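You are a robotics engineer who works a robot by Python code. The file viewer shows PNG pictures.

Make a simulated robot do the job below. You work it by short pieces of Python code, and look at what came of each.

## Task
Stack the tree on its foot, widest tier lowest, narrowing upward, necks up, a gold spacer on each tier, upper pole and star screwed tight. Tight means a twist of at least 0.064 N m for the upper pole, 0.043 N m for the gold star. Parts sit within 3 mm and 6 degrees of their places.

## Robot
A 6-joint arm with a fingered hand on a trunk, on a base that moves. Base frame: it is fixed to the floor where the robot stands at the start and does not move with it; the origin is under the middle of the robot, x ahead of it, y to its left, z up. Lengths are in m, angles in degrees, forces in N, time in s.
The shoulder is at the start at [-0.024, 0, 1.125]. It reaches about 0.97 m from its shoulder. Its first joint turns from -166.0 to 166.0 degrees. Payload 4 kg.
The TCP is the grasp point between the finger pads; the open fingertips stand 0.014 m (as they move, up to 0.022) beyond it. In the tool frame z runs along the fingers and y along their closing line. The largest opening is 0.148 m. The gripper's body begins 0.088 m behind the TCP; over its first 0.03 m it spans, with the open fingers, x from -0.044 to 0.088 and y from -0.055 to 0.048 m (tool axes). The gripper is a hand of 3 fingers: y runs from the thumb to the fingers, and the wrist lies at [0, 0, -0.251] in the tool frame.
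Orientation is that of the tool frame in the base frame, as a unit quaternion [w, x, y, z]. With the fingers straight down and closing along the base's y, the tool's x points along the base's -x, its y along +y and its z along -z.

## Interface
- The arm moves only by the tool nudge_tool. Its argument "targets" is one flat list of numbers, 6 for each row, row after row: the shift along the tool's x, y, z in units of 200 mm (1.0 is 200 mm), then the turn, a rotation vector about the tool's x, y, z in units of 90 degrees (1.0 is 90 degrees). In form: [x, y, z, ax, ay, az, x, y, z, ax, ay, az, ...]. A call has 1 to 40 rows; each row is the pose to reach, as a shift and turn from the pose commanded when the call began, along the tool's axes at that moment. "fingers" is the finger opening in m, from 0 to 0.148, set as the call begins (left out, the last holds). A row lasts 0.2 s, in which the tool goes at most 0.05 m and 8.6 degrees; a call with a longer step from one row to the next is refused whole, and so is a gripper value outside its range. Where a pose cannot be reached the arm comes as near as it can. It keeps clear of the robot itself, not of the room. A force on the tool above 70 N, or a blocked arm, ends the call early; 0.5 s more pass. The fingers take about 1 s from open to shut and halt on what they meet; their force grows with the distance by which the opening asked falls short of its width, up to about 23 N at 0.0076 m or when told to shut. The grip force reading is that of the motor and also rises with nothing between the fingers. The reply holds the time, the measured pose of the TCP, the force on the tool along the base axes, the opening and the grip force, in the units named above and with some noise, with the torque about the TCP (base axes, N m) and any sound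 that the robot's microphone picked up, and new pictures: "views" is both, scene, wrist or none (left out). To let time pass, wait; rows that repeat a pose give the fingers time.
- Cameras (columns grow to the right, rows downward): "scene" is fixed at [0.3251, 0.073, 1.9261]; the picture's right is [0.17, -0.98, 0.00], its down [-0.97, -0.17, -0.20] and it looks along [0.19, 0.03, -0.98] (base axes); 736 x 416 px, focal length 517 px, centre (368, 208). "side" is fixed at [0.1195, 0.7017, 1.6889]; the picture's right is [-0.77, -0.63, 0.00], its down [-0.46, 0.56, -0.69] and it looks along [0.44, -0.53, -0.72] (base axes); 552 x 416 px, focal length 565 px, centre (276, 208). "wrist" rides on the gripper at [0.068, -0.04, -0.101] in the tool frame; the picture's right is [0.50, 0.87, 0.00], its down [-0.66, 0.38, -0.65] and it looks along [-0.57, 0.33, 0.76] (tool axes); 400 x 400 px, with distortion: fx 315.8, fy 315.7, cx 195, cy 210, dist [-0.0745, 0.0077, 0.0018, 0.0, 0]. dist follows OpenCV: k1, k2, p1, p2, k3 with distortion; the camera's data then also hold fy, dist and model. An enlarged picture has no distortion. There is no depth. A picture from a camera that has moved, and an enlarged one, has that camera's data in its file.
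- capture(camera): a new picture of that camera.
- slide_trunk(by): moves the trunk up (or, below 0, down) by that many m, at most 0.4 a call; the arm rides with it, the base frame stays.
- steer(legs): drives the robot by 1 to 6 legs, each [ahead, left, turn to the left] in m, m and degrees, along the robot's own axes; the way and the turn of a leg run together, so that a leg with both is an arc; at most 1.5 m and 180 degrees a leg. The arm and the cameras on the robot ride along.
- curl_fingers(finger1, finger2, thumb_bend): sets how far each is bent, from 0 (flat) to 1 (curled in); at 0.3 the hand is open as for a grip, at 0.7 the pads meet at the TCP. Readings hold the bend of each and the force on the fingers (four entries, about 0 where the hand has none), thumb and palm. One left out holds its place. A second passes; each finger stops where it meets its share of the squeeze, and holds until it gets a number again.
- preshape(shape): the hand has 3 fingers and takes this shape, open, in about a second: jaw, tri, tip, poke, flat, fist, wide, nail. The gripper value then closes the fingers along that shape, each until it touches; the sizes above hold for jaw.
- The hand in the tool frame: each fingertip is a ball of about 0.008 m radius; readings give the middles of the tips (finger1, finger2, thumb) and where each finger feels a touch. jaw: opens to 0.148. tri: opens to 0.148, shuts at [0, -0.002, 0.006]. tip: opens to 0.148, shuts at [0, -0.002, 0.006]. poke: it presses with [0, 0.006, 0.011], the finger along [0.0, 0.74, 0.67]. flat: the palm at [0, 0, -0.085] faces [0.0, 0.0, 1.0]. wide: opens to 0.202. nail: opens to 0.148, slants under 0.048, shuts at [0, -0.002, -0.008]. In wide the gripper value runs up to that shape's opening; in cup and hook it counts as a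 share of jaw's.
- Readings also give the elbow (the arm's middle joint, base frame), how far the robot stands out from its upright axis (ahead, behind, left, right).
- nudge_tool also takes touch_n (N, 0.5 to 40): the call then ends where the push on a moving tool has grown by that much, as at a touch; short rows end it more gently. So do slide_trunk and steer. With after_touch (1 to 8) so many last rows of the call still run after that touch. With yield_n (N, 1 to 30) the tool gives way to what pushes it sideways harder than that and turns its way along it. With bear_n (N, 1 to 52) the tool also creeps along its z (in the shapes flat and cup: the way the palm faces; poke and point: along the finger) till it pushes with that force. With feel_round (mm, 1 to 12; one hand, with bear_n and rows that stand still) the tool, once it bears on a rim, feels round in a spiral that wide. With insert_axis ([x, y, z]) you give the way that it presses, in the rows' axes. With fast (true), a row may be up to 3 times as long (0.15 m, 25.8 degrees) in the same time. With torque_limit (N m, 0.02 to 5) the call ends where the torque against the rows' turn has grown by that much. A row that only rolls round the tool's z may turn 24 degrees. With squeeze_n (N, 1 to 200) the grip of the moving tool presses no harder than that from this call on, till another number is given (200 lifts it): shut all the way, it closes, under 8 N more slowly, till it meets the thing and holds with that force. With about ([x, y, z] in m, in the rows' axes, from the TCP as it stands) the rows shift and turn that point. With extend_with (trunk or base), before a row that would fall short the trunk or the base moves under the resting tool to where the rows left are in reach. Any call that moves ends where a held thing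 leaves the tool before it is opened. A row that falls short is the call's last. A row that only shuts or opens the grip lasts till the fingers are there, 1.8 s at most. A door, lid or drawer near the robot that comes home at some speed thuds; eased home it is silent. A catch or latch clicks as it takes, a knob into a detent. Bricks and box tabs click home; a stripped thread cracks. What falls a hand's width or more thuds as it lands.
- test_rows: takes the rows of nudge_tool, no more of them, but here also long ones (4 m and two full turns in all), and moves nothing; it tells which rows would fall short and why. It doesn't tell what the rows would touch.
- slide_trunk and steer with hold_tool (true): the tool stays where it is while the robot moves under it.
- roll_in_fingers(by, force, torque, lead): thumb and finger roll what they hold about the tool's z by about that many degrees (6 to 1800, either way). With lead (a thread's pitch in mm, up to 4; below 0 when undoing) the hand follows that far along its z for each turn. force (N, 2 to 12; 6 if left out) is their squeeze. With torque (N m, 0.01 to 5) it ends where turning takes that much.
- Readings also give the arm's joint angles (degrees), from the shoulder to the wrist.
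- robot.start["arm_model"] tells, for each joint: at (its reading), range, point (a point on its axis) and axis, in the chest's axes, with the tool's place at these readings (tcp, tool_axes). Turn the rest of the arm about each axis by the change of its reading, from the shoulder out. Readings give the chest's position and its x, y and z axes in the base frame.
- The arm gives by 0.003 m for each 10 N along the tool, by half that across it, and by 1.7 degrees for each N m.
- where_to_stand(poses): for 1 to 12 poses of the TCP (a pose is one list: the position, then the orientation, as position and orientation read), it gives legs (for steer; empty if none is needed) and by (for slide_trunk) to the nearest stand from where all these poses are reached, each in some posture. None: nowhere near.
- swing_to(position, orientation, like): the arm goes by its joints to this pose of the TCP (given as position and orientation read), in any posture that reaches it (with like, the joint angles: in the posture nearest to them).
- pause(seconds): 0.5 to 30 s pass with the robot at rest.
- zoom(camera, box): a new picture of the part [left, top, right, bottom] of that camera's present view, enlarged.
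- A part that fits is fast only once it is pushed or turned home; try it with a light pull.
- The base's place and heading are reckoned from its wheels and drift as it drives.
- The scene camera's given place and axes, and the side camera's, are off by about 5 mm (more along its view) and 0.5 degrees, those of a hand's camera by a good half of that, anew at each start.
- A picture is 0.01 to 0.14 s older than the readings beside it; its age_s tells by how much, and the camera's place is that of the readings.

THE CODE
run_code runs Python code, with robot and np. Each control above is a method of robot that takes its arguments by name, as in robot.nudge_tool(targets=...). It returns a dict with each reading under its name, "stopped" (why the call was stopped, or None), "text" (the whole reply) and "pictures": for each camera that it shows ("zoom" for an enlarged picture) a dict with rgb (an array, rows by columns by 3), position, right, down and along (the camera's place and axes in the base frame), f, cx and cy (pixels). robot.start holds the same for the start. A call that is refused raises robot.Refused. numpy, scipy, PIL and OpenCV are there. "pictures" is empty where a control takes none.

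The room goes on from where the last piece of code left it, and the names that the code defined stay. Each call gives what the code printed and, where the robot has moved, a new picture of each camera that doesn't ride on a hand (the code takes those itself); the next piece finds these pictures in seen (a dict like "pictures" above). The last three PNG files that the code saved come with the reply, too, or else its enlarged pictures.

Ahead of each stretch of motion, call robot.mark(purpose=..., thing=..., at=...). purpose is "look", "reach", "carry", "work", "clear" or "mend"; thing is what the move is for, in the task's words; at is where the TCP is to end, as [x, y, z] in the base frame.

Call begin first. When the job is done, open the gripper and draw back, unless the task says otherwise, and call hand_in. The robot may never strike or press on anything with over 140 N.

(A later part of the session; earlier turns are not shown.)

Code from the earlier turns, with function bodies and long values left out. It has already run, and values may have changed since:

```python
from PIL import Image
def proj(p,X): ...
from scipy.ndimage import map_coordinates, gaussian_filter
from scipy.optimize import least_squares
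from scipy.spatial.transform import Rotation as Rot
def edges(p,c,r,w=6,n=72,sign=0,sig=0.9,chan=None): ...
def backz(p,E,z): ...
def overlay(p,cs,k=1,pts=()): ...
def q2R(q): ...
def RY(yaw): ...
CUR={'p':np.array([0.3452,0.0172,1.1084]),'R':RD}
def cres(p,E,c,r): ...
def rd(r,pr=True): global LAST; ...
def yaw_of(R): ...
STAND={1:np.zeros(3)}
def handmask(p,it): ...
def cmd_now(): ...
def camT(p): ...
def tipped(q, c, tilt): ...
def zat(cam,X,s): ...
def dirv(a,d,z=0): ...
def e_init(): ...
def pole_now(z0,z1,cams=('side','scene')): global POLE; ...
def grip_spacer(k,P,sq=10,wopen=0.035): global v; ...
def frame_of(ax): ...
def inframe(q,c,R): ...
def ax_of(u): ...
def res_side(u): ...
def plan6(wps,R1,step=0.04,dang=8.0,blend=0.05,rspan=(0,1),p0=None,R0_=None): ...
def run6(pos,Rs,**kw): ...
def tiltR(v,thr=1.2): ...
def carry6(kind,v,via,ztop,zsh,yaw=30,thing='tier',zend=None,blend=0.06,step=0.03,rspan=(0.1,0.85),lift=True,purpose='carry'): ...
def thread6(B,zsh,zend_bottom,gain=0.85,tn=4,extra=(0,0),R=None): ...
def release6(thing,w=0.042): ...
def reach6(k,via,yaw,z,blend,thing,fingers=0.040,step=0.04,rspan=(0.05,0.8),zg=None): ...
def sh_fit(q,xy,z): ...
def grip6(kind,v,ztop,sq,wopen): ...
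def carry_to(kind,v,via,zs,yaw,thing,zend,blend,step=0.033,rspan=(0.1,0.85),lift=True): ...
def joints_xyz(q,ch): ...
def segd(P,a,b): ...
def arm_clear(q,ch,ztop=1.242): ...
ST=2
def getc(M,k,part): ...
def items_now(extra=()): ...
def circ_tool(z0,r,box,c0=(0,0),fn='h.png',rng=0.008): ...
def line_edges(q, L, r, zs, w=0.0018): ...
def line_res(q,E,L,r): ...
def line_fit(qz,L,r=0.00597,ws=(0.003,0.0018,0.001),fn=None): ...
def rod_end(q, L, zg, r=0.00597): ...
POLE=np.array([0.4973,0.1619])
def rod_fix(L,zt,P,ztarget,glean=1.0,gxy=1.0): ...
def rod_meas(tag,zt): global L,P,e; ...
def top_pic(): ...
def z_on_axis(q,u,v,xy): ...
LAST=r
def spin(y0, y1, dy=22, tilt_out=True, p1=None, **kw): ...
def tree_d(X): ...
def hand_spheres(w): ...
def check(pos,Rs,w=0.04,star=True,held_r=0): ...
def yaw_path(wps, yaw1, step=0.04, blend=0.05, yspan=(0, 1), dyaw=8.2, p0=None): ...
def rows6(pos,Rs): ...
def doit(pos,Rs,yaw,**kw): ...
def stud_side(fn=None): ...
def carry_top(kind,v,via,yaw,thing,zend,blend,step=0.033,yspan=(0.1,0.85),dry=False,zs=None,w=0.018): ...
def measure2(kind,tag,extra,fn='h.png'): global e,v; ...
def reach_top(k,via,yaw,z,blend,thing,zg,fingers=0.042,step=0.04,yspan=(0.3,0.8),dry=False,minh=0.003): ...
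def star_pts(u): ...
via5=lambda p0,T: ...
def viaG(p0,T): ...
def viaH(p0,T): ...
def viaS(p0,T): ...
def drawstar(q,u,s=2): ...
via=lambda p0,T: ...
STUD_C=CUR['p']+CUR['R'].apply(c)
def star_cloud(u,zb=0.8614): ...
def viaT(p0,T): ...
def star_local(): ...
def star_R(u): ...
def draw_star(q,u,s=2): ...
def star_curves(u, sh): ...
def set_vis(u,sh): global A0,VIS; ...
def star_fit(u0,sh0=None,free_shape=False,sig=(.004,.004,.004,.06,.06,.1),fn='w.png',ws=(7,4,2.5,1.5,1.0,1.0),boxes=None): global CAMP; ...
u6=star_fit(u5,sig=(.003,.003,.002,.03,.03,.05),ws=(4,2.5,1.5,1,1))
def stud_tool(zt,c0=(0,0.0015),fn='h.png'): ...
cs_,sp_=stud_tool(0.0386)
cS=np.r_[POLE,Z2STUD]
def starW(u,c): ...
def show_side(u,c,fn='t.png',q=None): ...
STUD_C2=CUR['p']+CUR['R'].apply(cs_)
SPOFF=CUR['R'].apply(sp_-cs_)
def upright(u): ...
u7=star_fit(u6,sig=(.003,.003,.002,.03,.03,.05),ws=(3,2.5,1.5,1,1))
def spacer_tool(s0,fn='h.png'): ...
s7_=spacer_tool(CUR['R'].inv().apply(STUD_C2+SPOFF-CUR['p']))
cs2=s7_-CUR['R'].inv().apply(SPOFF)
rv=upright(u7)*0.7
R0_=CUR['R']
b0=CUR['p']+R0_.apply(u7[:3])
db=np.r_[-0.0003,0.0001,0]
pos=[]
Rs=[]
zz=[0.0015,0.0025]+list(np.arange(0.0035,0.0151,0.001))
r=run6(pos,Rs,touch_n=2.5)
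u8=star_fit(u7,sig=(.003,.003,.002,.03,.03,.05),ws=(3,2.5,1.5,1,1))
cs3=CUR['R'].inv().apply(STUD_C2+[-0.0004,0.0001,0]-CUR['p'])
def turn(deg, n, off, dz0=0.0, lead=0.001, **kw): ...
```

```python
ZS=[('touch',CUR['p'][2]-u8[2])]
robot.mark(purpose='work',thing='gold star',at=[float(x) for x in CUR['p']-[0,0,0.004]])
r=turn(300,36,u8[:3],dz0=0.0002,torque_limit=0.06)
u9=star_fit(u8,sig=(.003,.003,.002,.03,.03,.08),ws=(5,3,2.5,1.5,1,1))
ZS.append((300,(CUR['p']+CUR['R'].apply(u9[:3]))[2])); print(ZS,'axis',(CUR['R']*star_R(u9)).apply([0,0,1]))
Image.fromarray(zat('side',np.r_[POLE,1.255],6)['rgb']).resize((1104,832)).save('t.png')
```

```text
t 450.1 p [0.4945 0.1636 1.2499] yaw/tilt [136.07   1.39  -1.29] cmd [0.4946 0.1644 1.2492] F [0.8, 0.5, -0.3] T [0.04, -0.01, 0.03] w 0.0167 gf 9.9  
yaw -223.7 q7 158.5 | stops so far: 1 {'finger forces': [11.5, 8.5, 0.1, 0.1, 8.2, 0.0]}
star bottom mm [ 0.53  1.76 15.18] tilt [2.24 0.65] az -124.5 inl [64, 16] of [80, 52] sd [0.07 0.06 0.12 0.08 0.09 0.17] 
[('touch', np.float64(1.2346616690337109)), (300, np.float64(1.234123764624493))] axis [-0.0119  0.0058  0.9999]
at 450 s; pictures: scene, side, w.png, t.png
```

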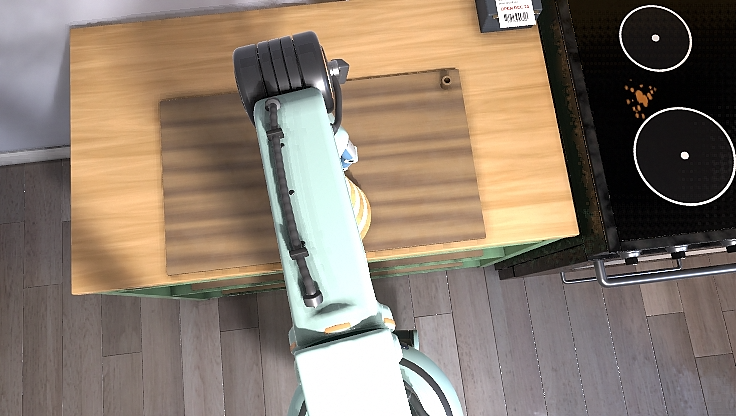

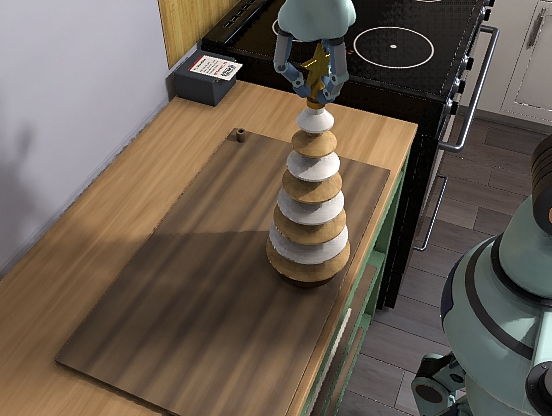

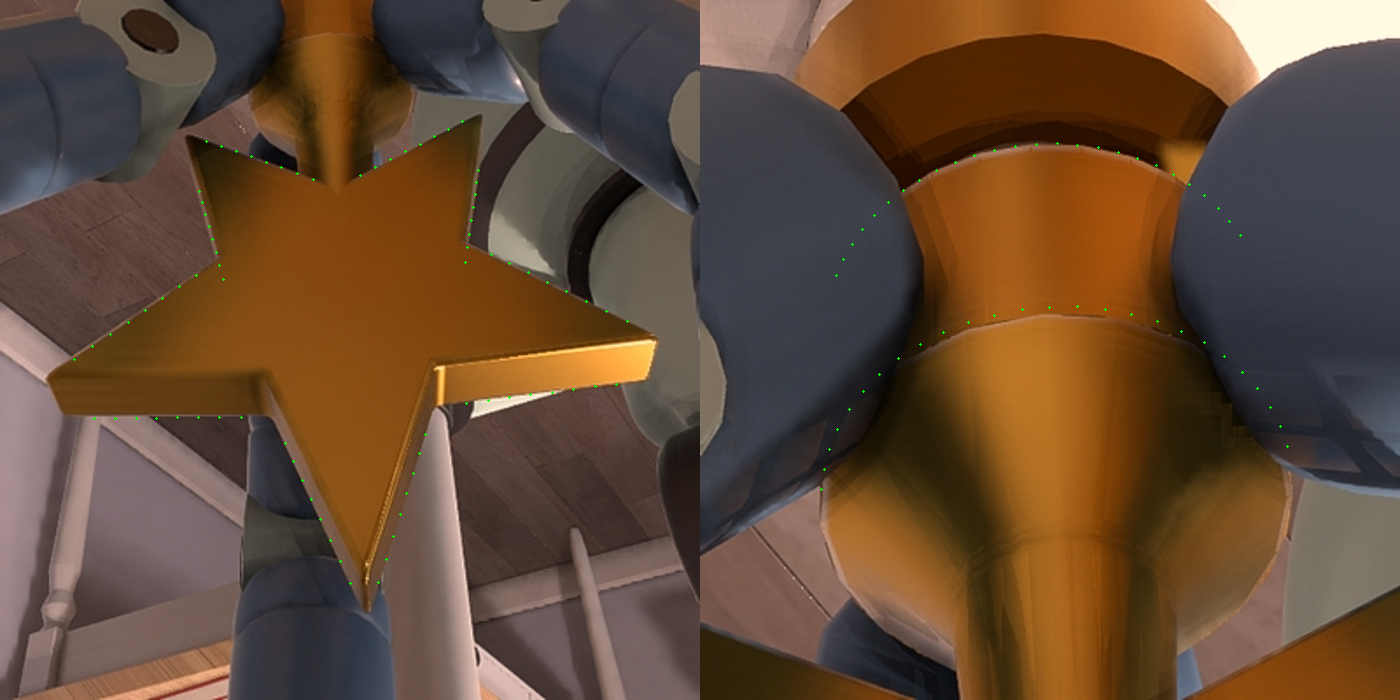

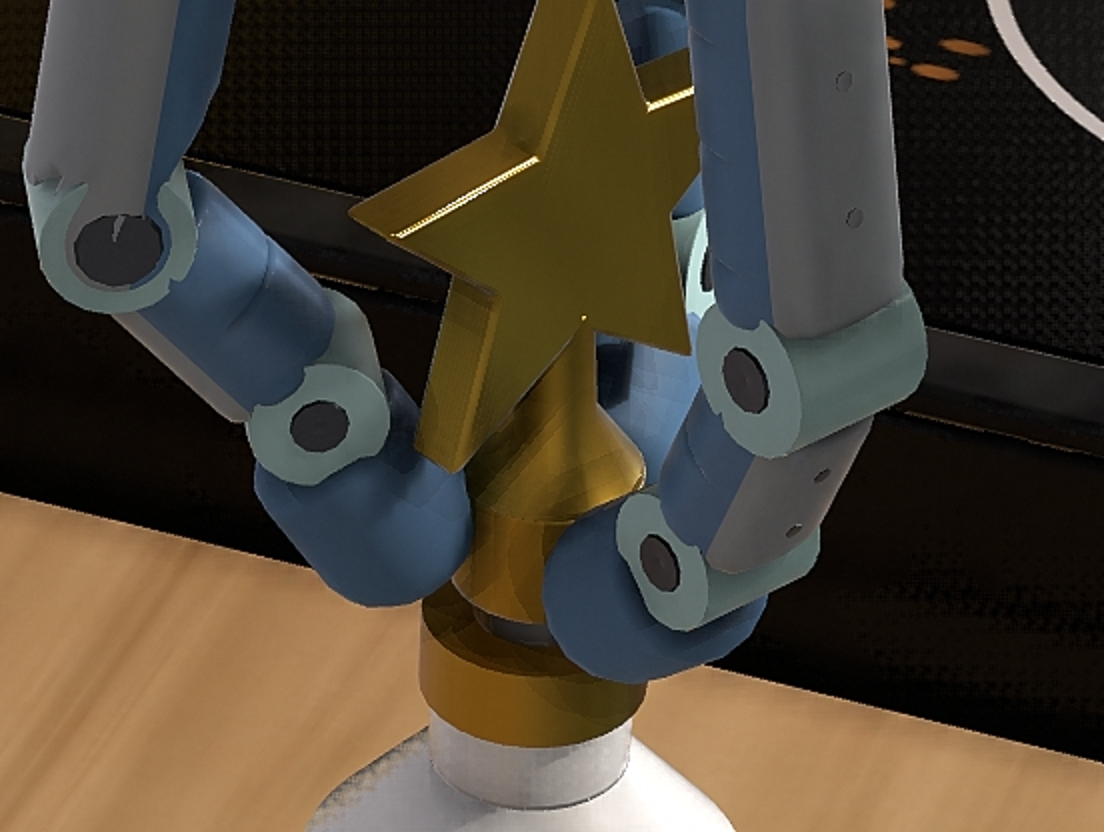

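```python
AX=np.array([0.4938,0.1620])
def plate_az(u):
    d=(CUR['R']*star_R(u)).apply([1,0,0]); return np.degrees(np.arctan2(d[1],d[0]))
def wind_back(u,ymax=88,w=0.046):
    zb=(CUR['p']+CUR['R'].apply(u[:3]))[2]; pa=plate_az(u); y0=CUR['yaw']
    y1=pa+60*np.floor((ymax-pa)/60); n=int(np.ceil((y1-y0)/23.5)); p1=np.r_[AX,zb+0.0152]
    pos=[CUR['p'].copy(),p1]+[p1]*n; Rs=[CUR['R'],RY(y0)]+[RY(y0+(y1-y0)*(i+1)/n) for i in range(n)]
    r=run6(pos,Rs,fingers=w); CUR['yaw']=y1
    d=CUR['R'].inv().apply(dirv(pa,1)); az=np.arctan2(d[1],d[0]); az=(az+np.pi)%np.pi-np.pi
    print('yaw',round(y1,1),'q7',r['joint angles'][6],'plate az',round(pa,1))
    return np.r_[0,0,0.0152,0,0,az]
print(plate_az(u9),CUR['p']+CUR['R'].apply(u9[:3]))
ug=wind_back(u9); print(np.degrees(ug[5]))
Image.fromarray(zat('side',np.r_[POLE,1.262],6)['rgb']).resize((1104,832)).save('t.png')
p=robot.zoom(camera='wrist',box=[0,0,400,400])['pictures']['zoom']; Image.fromarray(draw_star(camT(p),ug,2)).save('h.png')
```

```text
80.76066400183944 [0.4934 0.1623 1.2341]
t 454.4 p [0.4935 0.162  1.249 ] yaw/tilt [80.67 -0.1   0.24] cmd [0.4938 0.162  1.2493] F [0.8, 0.1, 0.7] T [0.02, -0.02, -0.01] w 0.0462 gf 0.2  
yaw 80.8 q7 -147.1 plate az 80.8
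-180.0
at 454 s; pictures: scene, side, t.png, h.png
```

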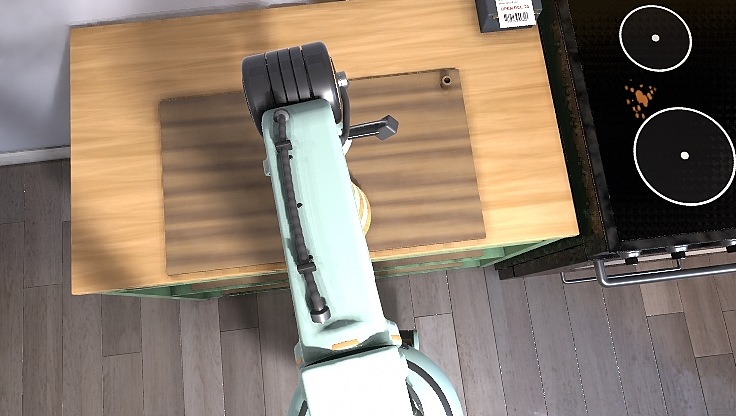

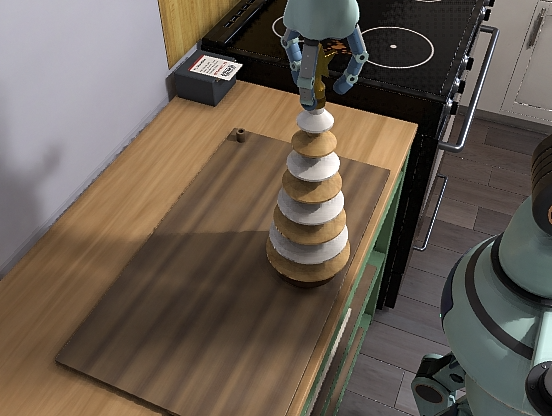

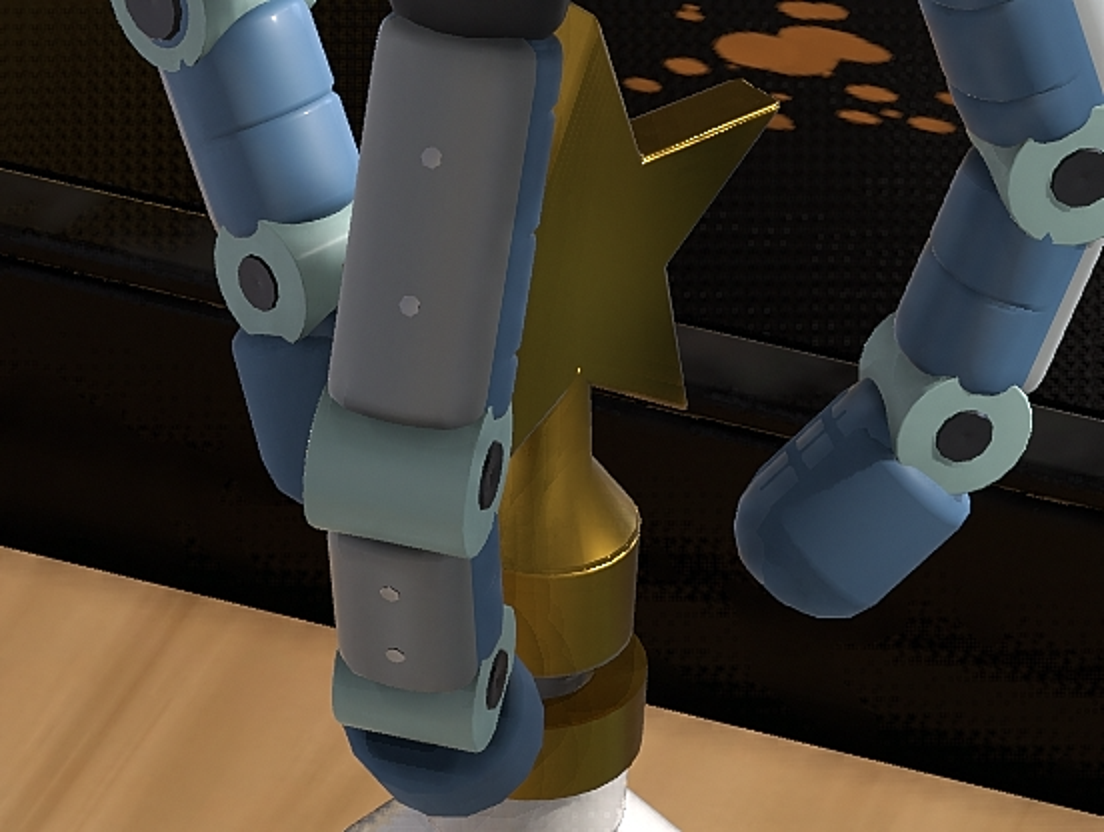

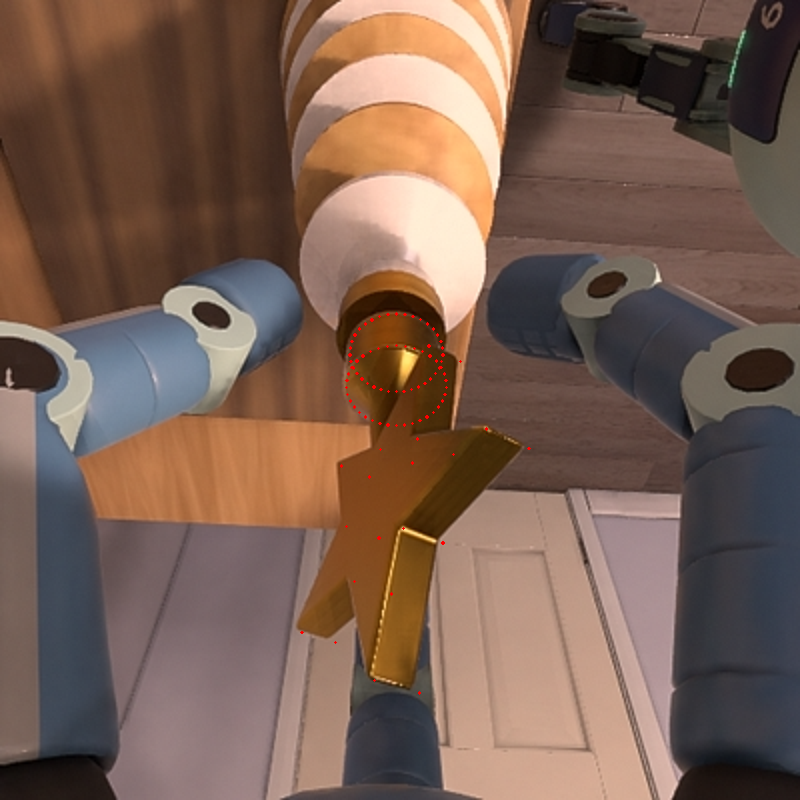

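```python
def base_z(z0,fn='t.png'):
    q=zat('side',np.r_[POLE,1.245],6); q['fl']=gaussian_filter(q['rgb'].astype(float),(.9,.9,0)); q['mask']=handmask(q,3); z=z0; xy=cS[:2]
    def near(E,zz):
        X=backz(q,E,zz); a=(np.degrees(np.arctan2(X[:,1]-xy[1],X[:,0]-xy[0]))-125+180)%360-180
        return E[(a>-70)&(a<70)&~q['mask'][E[:,1].astype(int),E[:,0].astype(int)]]
    for wd in(4,3,2):
        Es=[near(edges(q,np.r_[xy,z+dz],0.011,wd,160,0)[0],z+dz) for dz in(0,)]
        o=least_squares(lambda u:np.concatenate([cres(q,E,np.r_[xy,u[0]+dz],0.011) for E,dz in zip(Es,(0,))]),[z],x_scale=1e-3,loss='cauchy',f_scale=wd/4); z=o.x[0]
    print('base bottom by side camera',round(z,5),(abs(o.fun)<1).sum())
    if fn: Image.fromarray(overlay(q,[(np.r_[xy,z],0.011),(np.r_[xy,z+0.013],0.011),(np.r_[xy,1.2293],0.01345)],3)[300:1000,500:1200]).save(fn)
    return z
zb1=base_z(1.2344)
u10=star_fit(ug,sig=(.002,.002,.001,.01,.01,.05),ws=(4,2.5,1.5,1,1)); print(CUR['p']+CUR['R'].apply(u10[:3]))
```

```text
base bottom by side camera 1.23377 26
star bottom mm [-0.   -0.67 15.49] tilt [-0.14  0.36] az -179.3 inl [62, 28] of [80, 52] sd [0.05 0.03 0.1  0.05 0.08 0.1 ] 
[0.4945 0.1619 1.2338]
at 454 s; pictures: t.png, w.png
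```

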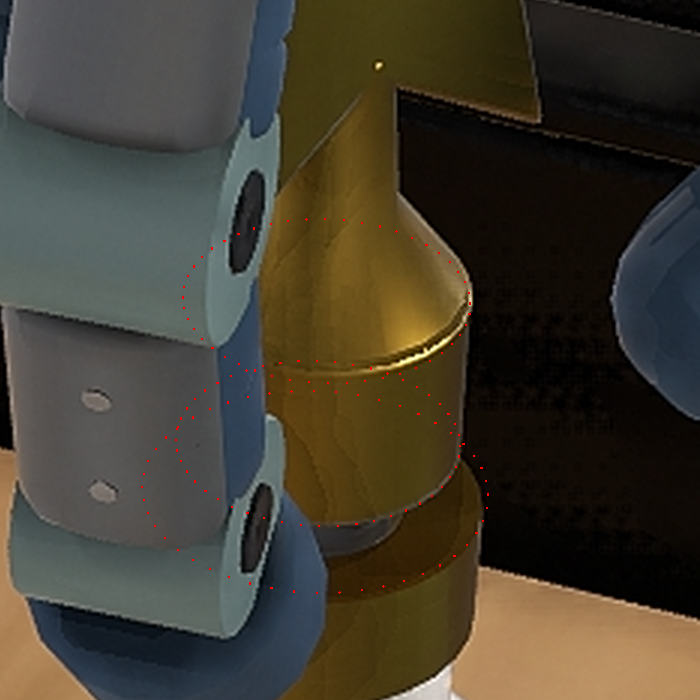

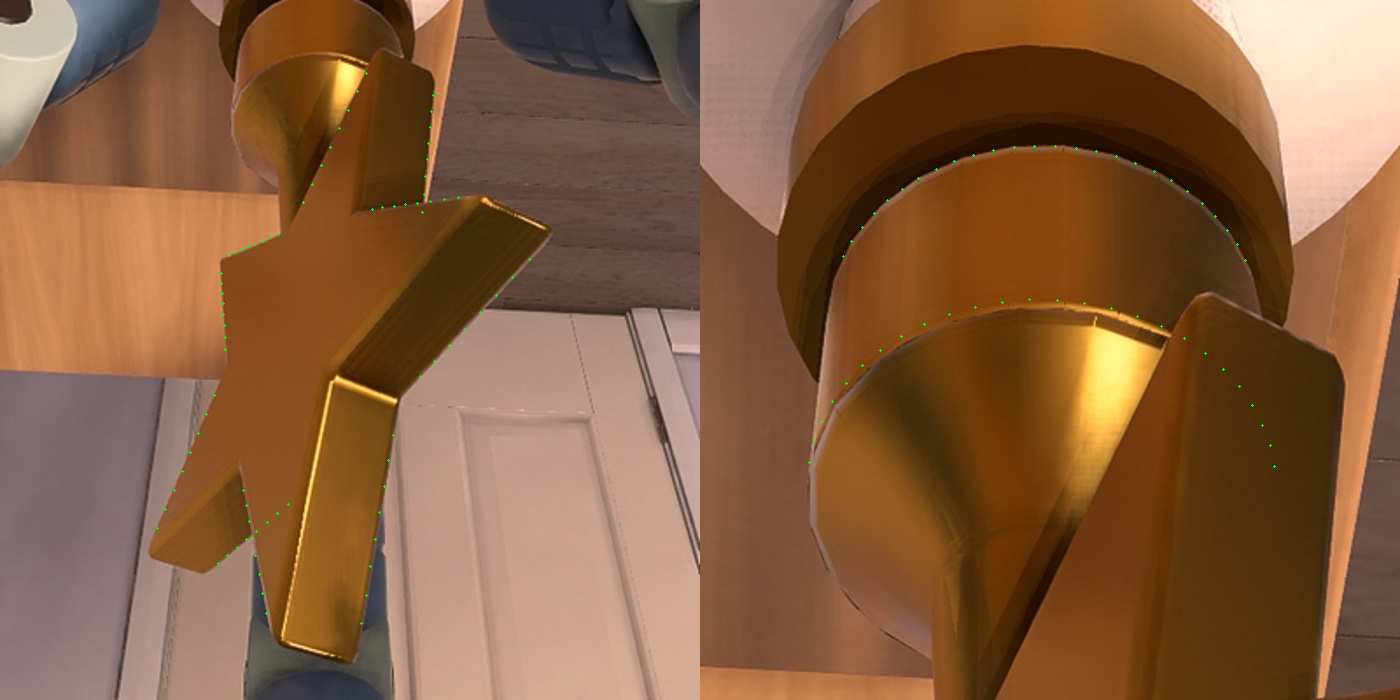

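```python
def pinch(u,sq=7,g=0.6):
    R=CUR['R']; T=CUR['p']+R.apply([g*u[0],g*u[1],0.7*(u[2]-0.0152)]); y=CUR['yaw']
    r=run6([T]*5,[R]*5,fingers=0.0,squeeze_n=sq); CUR['yaw']=y
    print({k:r[k] for k in('finger forces','fingertips','touch','mean force') if k in r}); return r
def stroke(deg,dy,tl):
    y0=CUR['yaw']; r=spin(y0,y0-deg,dy=dy,p1=CUR['p']-[0,0,0.001*deg/360],torque_limit=tl)
    print('yaw',round(CUR['yaw'],1),'q7',r['joint angles'][6],'|',' '.join(r['text'].split('chest axes')[-1].split('\n')[1:]),r['finger forces']); return r
r=pinch(u10)
if r['grip_force']>4:
    r=stroke(300,21.5,0.06)
    u11=star_fit(u10,sig=(.003,.003,.002,.03,.03,.08),ws=(5,3,2.5,1.5,1,1)); print(CUR['p']+CUR['R'].apply(u11[:3]))
    zb2=base_z(zb1-0.0008)
```

```text
t 456.3 p [0.4948 0.1619 1.2497] yaw/tilt [80.51 -0.1   0.24] cmd [0.4942 0.1619 1.2491] F [1.6, 1.2, 0.7] T [0.04, 0.0, 0.0] w 0.0171 gf 4.4  
{'finger forces': [3.5, 5.4, 0.1, 0.0, 4.7, 0.0], 'fingertips': [[0.0149, 0.0081, 0.0045], [-0.014, 0.0078, 0.0062], [-0.0003, -0.0156, 0.005]], 'touch': [[0.0088, 0.0055, 0.0046], [-0.0089, 0.0061, 0.0059], [-0.0001, -0.0102, 0.0056]], 'mean force': [0.25, 1.22, -0.24]}
t 459.6 p [0.4934 0.1626 1.2477] yaw/tilt [140.74  -0.33   0.25] cmd [0.4942 0.1619 1.2483] F [-1.6, 3.3, 0.2] T [0.01, 0.03, 0.05] w 0.0171 gf 5.8  
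yaw -219.2 q7 152.9 | stops so far: 1 [5.1, 7.7, 0.0, 0.0, 7.3, 0.0]
star bottom mm [ 0.1  -0.16 15.26] tilt [-0.21  0.2 ] az -177.8 inl [60, 18] of [80, 52] sd [0.06 0.05 0.11 0.05 0.06 0.08] 
[0.4944 0.162  1.233 ]
base bottom by side camera 1.23331 36
at 460 s; pictures: scene, side, w.png, t.png
```

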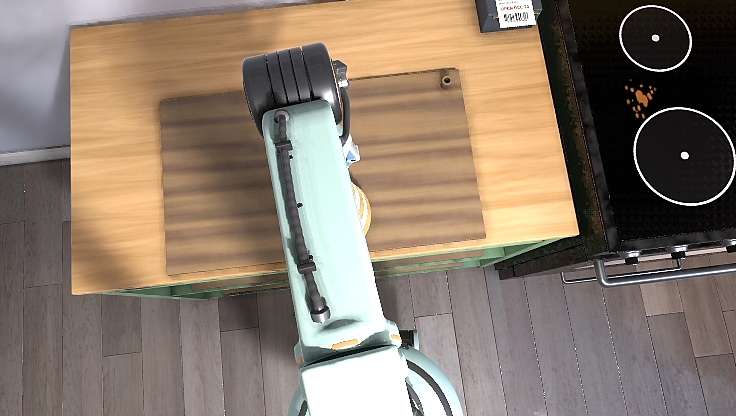

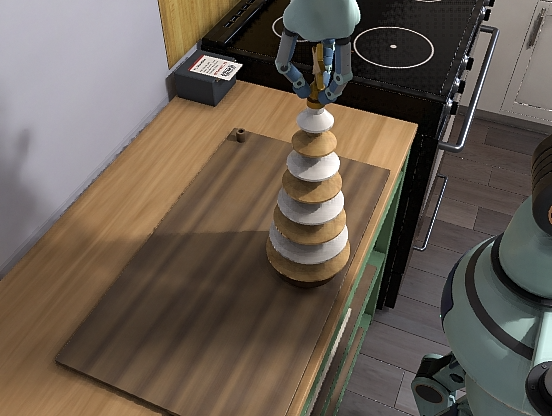

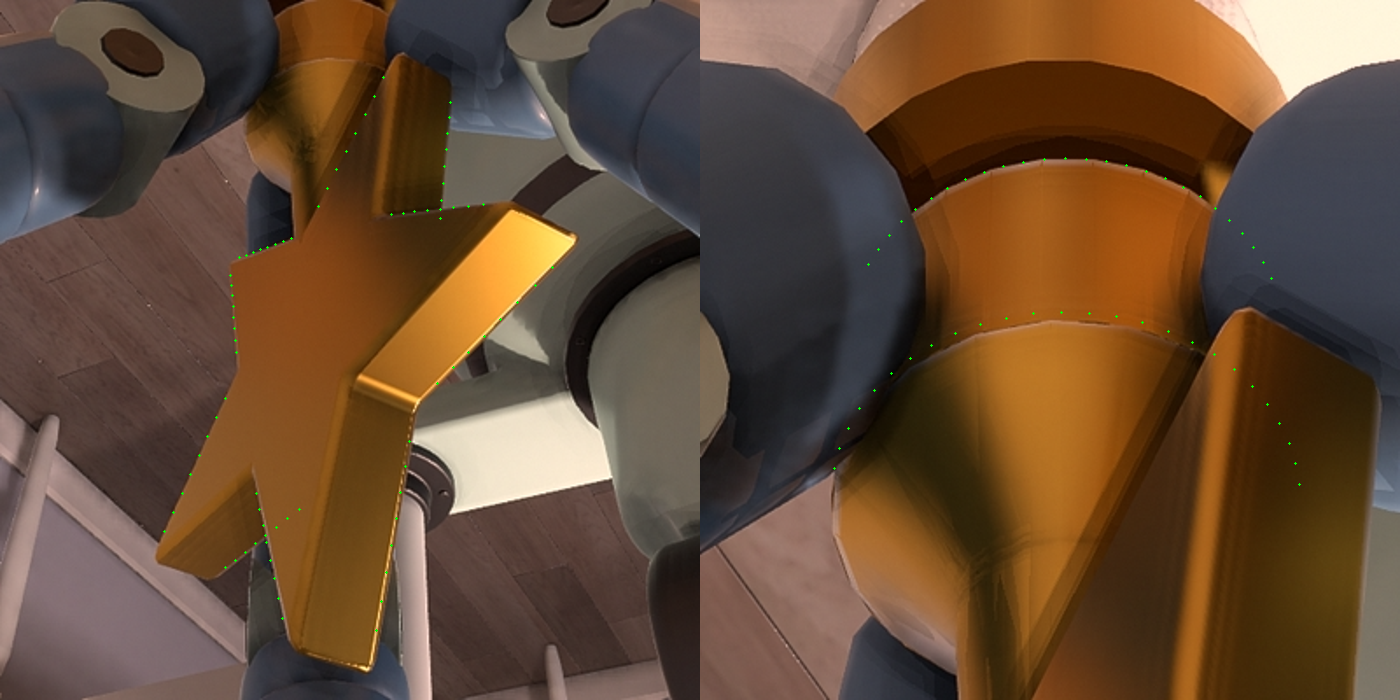

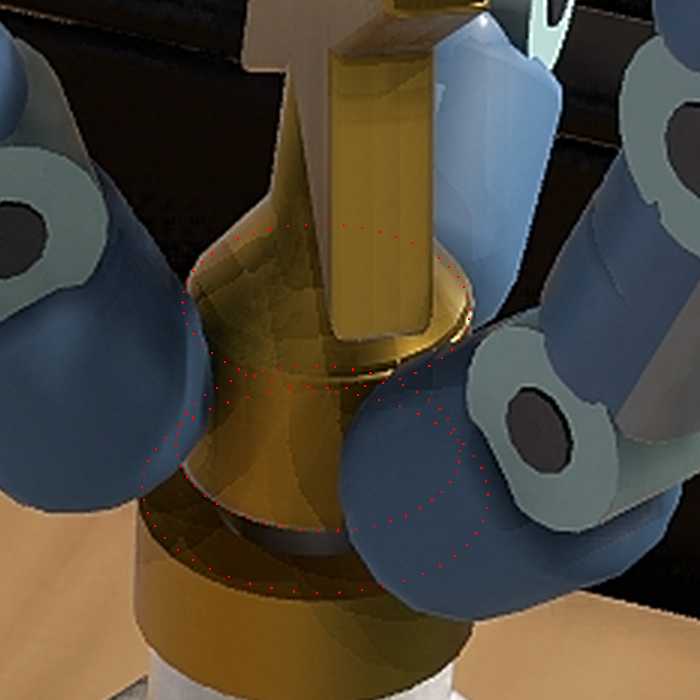

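```python
AX=np.array([0.4941,0.1621])
ug=wind_back(u11)
u12=star_fit(ug,sig=(.002,.002,.001,.01,.01,.05),ws=(4,2.5,1.5,1,1)); print(CUR['p']+CUR['R'].apply(u12[:3]))
zb2=base_z(zb1-0.0008)
```

```text
t 463.9 p [0.4928 0.1612 1.2494] yaw/tilt [78.39  0.   -0.  ] cmd [0.4941 0.1621 1.2482] F [-1.1, -0.1, 0.0] T [0.01, 0.02, -0.02] w 0.0468 gf 0.0  
yaw 78.5 q7 -144.9 plate az 138.5
star bottom mm [-0.01  0.19 15.47] tilt [0.18 0.38] az -59.5 inl [58, 33] of [80, 52] sd [0.05 0.03 0.1  0.05 0.07 0.1 ] 
[0.4939 0.1621 1.2328]
base bottom by side camera 1.23295 32
at 464 s; pictures: scene, side, w.png, t.png
```

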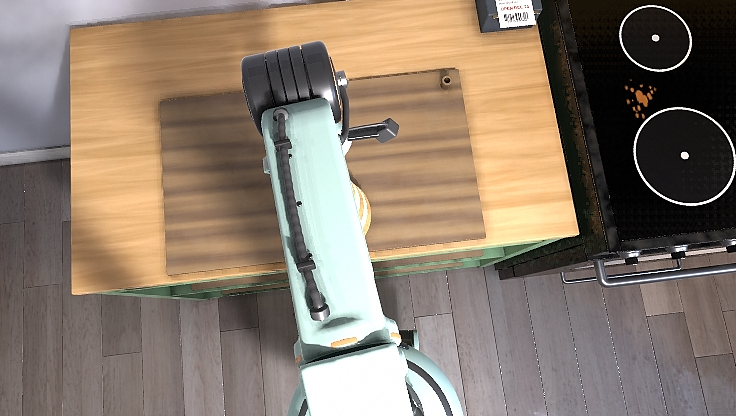

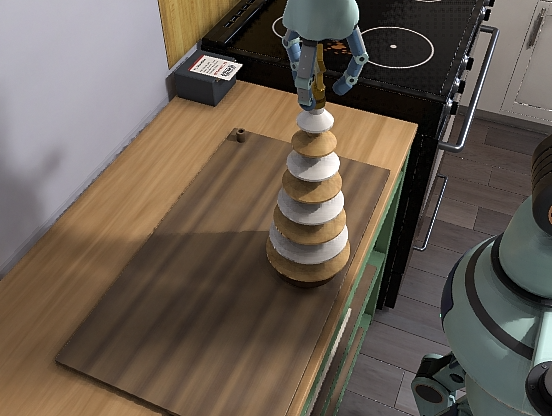

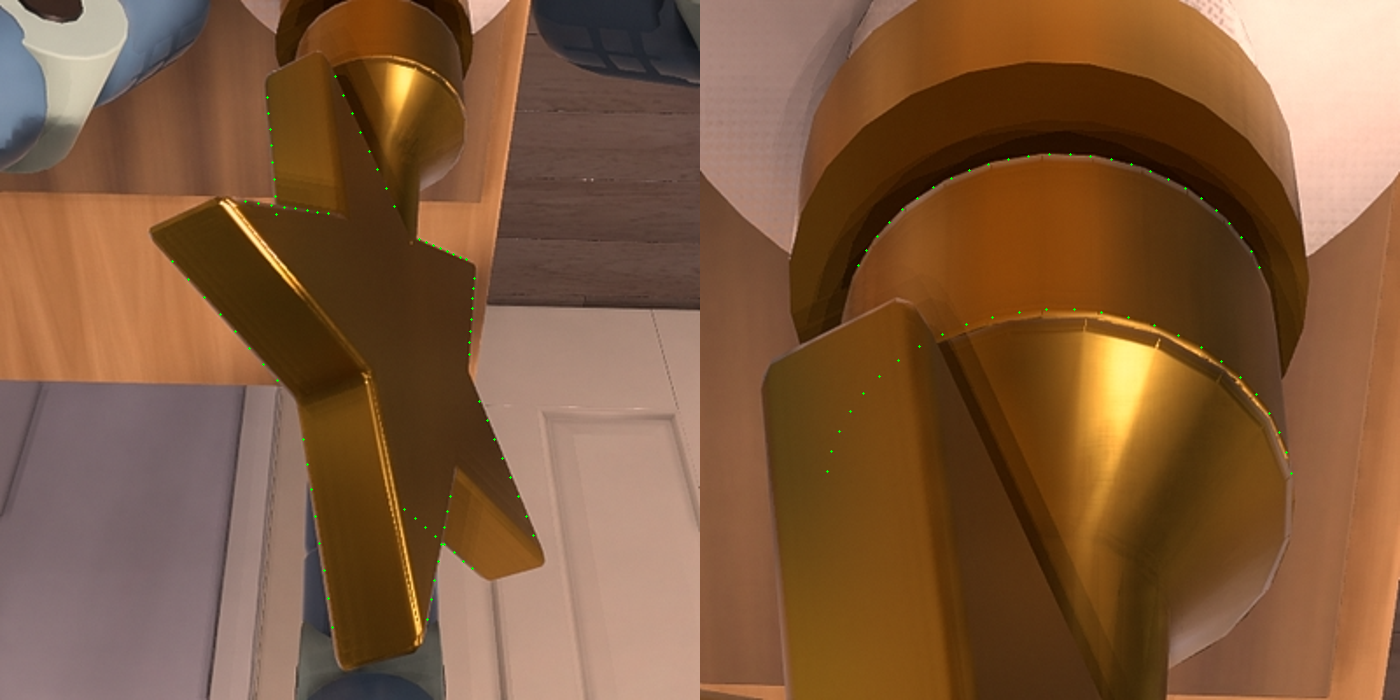

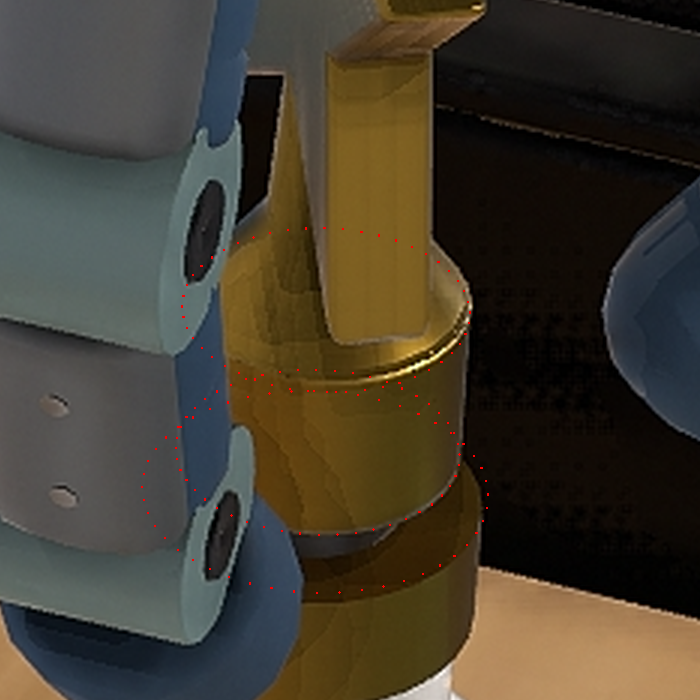

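```python
r=pinch(u12,sq=6)
if r['grip_force']>3:
    r=stroke(300,21.5,0.06)
    u13=star_fit(u12,sig=(.003,.003,.002,.03,.03,.08),ws=(5,3,2.5,1.5,1,1),fn=None); print(CUR['p']+CUR['R'].apply(u13[:3]))
    if not r['stopped'] and abs(u13[5]-u12[5])<0.12:
        ug=wind_back(u13)
        u14=star_fit(ug,sig=(.002,.002,.001,.01,.01,.05),ws=(4,2.5,1.5,1,1)); print(CUR['p']+CUR['R'].apply(u14[:3]))
    zb3=base_z(zb2-0.0008)
```

```text
t 466.4 p [0.4931 0.161  1.2493] yaw/tilt [78.23 -0.23 -0.11] cmd [0.494  0.1621 1.248 ] F [0.7, -0.5, 0.4] T [0.03, 0.01, 0.0] w 0.0167 gf 5.0  
{'finger forces': [3.4, 3.8, 0.0, 0.1, 5.0, 0.0], 'fingertips': [[0.0152, 0.0086, 0.0056], [-0.0154, 0.0092, 0.006], [0.0004, -0.0143, 0.006]], 'touch': [[0.0101, 0.0079, 0.006], [-0.0095, 0.005, 0.0063], [-0.0008, -0.0086, 0.0057]], 'mean force': [0.91, -0.48, 0.05]}
t 469.7 p [0.4931 0.1625 1.2482] yaw/tilt [138.53  -0.23   0.28] cmd [0.494  0.1621 1.2472] F [0.1, 1.4, 0.8] T [0.03, 0.02, 0.04] w 0.0171 gf 4.1  
yaw -221.5 q7 155.1 | stops so far: 1 [4.2, 5.0, 0.0, 0.0, 6.0, 0.0]
star bottom mm [-0.65  0.66 15.2 ] tilt [-0.09  0.27] az -58.8 inl [56, 17] of [80, 52] sd [0.06 0.05 0.12 0.06 0.07 0.11] 
[0.4931 0.1621 1.232 ]
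t 473.9 p [0.4934 0.162  1.2484] yaw/tilt [77.25 -0.21 -0.27] cmd [0.4941 0.1621 1.2472] F [-0.2, 0.5, -0.2] T [0.01, 0.01, 0.0] w 0.0466 gf 0.0  
yaw 77.3 q7 -143.4 plate az 17.3
star bottom mm [-0.19  0.88 15.4 ] tilt [0.04 0.36] az -120.6 inl [60, 37] of [80, 52] sd [0.06 0.04 0.14 0.06 0.11 0.16] 
[0.4933 0.1625 1.2318]
base bottom by side camera 1.23212 35
at 474 s; pictures: scene, side, w.png, t.png
```

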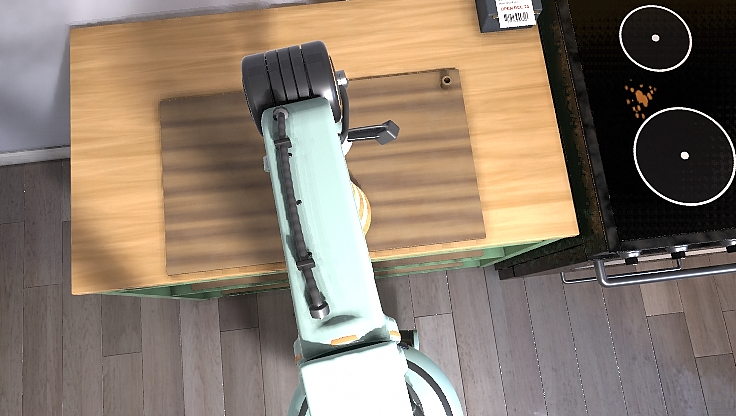

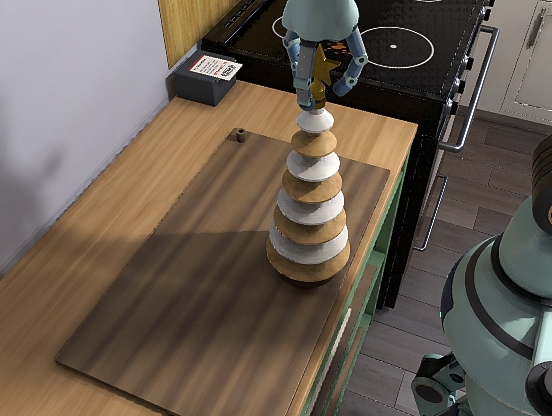

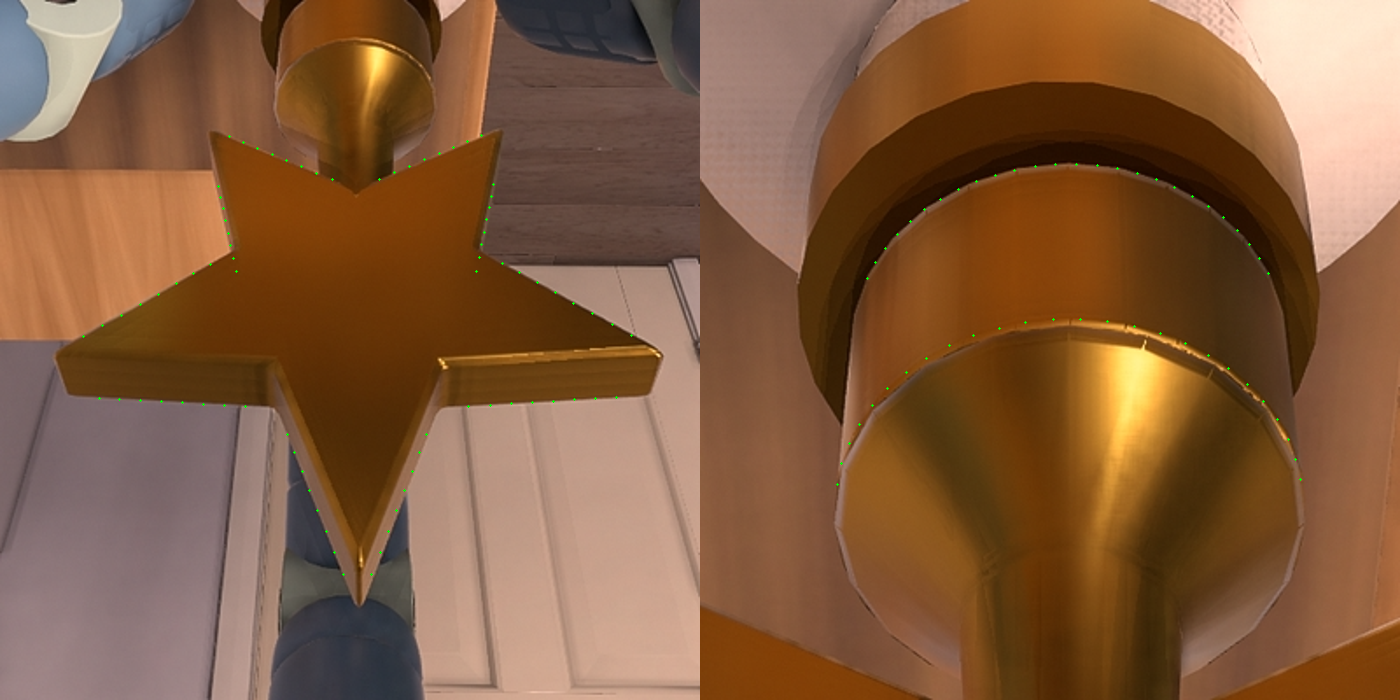

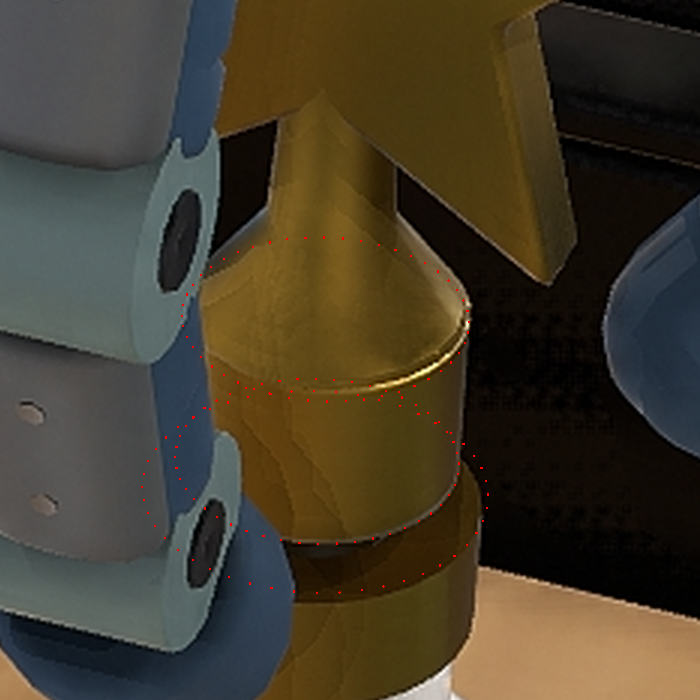

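```python
def stroke2(steps,tl,lead=0.001):
    R0_=CUR['R']; y0=CUR['yaw']; p0=CUR['p'].copy(); A=np.cumsum(steps); T=[]
    for a in A: T+=[0,0,lead*a/360/0.2,0,0,a/90]
    r=robot.nudge_tool(targets=[float(x) for x in T],torque_limit=tl)
    if r['stopped']:
        q7=LAST['joint angles'][6]; CUR['R']=q2R(r['orientation']); CUR['p']=np.array(r['position']); rd(r,False); CUR['p']=cmd_now(); CUR['yaw']=y0-(r['joint angles'][6]-q7)
    else: CUR.update(p=p0+R0_.apply([0,0,lead*A[-1]/360]),R=R0_*Rot.from_rotvec([0,0,np.radians(A[-1])]),yaw=y0-A[-1])
    rd(r); print('turned',round(y0-CUR['yaw'],1),'q7',r['joint angles'][6],'|',' '.join(r['text'].split('chest axes')[-1].split('\n')[1:]),r['finger forces']); return r
r=pinch(u14,sq=6,g=0.8)
if r['grip_force']>3:
    r=stroke2([14]*6+[11,9,8,8]+[6]*30,0.05)
    u15=star_fit(u14,sig=(.003,.003,.002,.03,.03,.15),ws=(7,5,3,2.5,1.5,1,1)); print(CUR['p']+CUR['R'].apply(u15[:3]))
    zb4=base_z(zb3-0.0007)
```

```text
t 476.1 p [0.4935 0.1622 1.2481] yaw/tilt [76.84 -0.2  -0.43] cmd [0.4934 0.1624 1.2471] F [1.2, 1.1, 0.6] T [-0.02, 0.01, 0.0] w 0.0165 gf 4.3  
{'finger forces': [3.4, 4.1, 0.0, 0.0, 4.6, 0.1], 'fingertips': [[0.0149, 0.0089, 0.0053], [-0.0146, 0.0083, 0.0059], [0.0, -0.0152, 0.0057]], 'touch': [[0.0098, 0.005, 0.0063], [-0.0084, 0.007, 0.0059], [0.0013, -0.0095, 0.0064]], 'mean force': [0.43, 0.44, 0.04]}
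t 480.9 p [0.4922 0.1612 1.2466] yaw/tilt [-103.4     0.11   -0.23] cmd [0.493  0.1614 1.2469] F [-2.1, 0.0, 0.1] T [0.05, 0.02, 0.05] w 0.016 gf 5.7 STOP stopped in row 21: the torque grew by the amount asked; the commanded pose is now the measured one
turned 180.2 q7 37.2 | stops so far: 1 stopped in row 21: the torque grew by the amount asked; the commanded pose is now the measured one [5.4, 4.0, 0.1, 0.1, 6.7, 0.1]
star bottom mm [ 1.1   0.97 14.75] tilt [0.33 0.55] az -129.5 inl [63, 21] of [80, 52] sd [0.06 0.03 0.12 0.08 0.07 0.15] 
[0.4942 0.1622 1.2321]
base bottom by side camera 1.23164 34
at 481 s; pictures: scene, side, w.png, t.png
```

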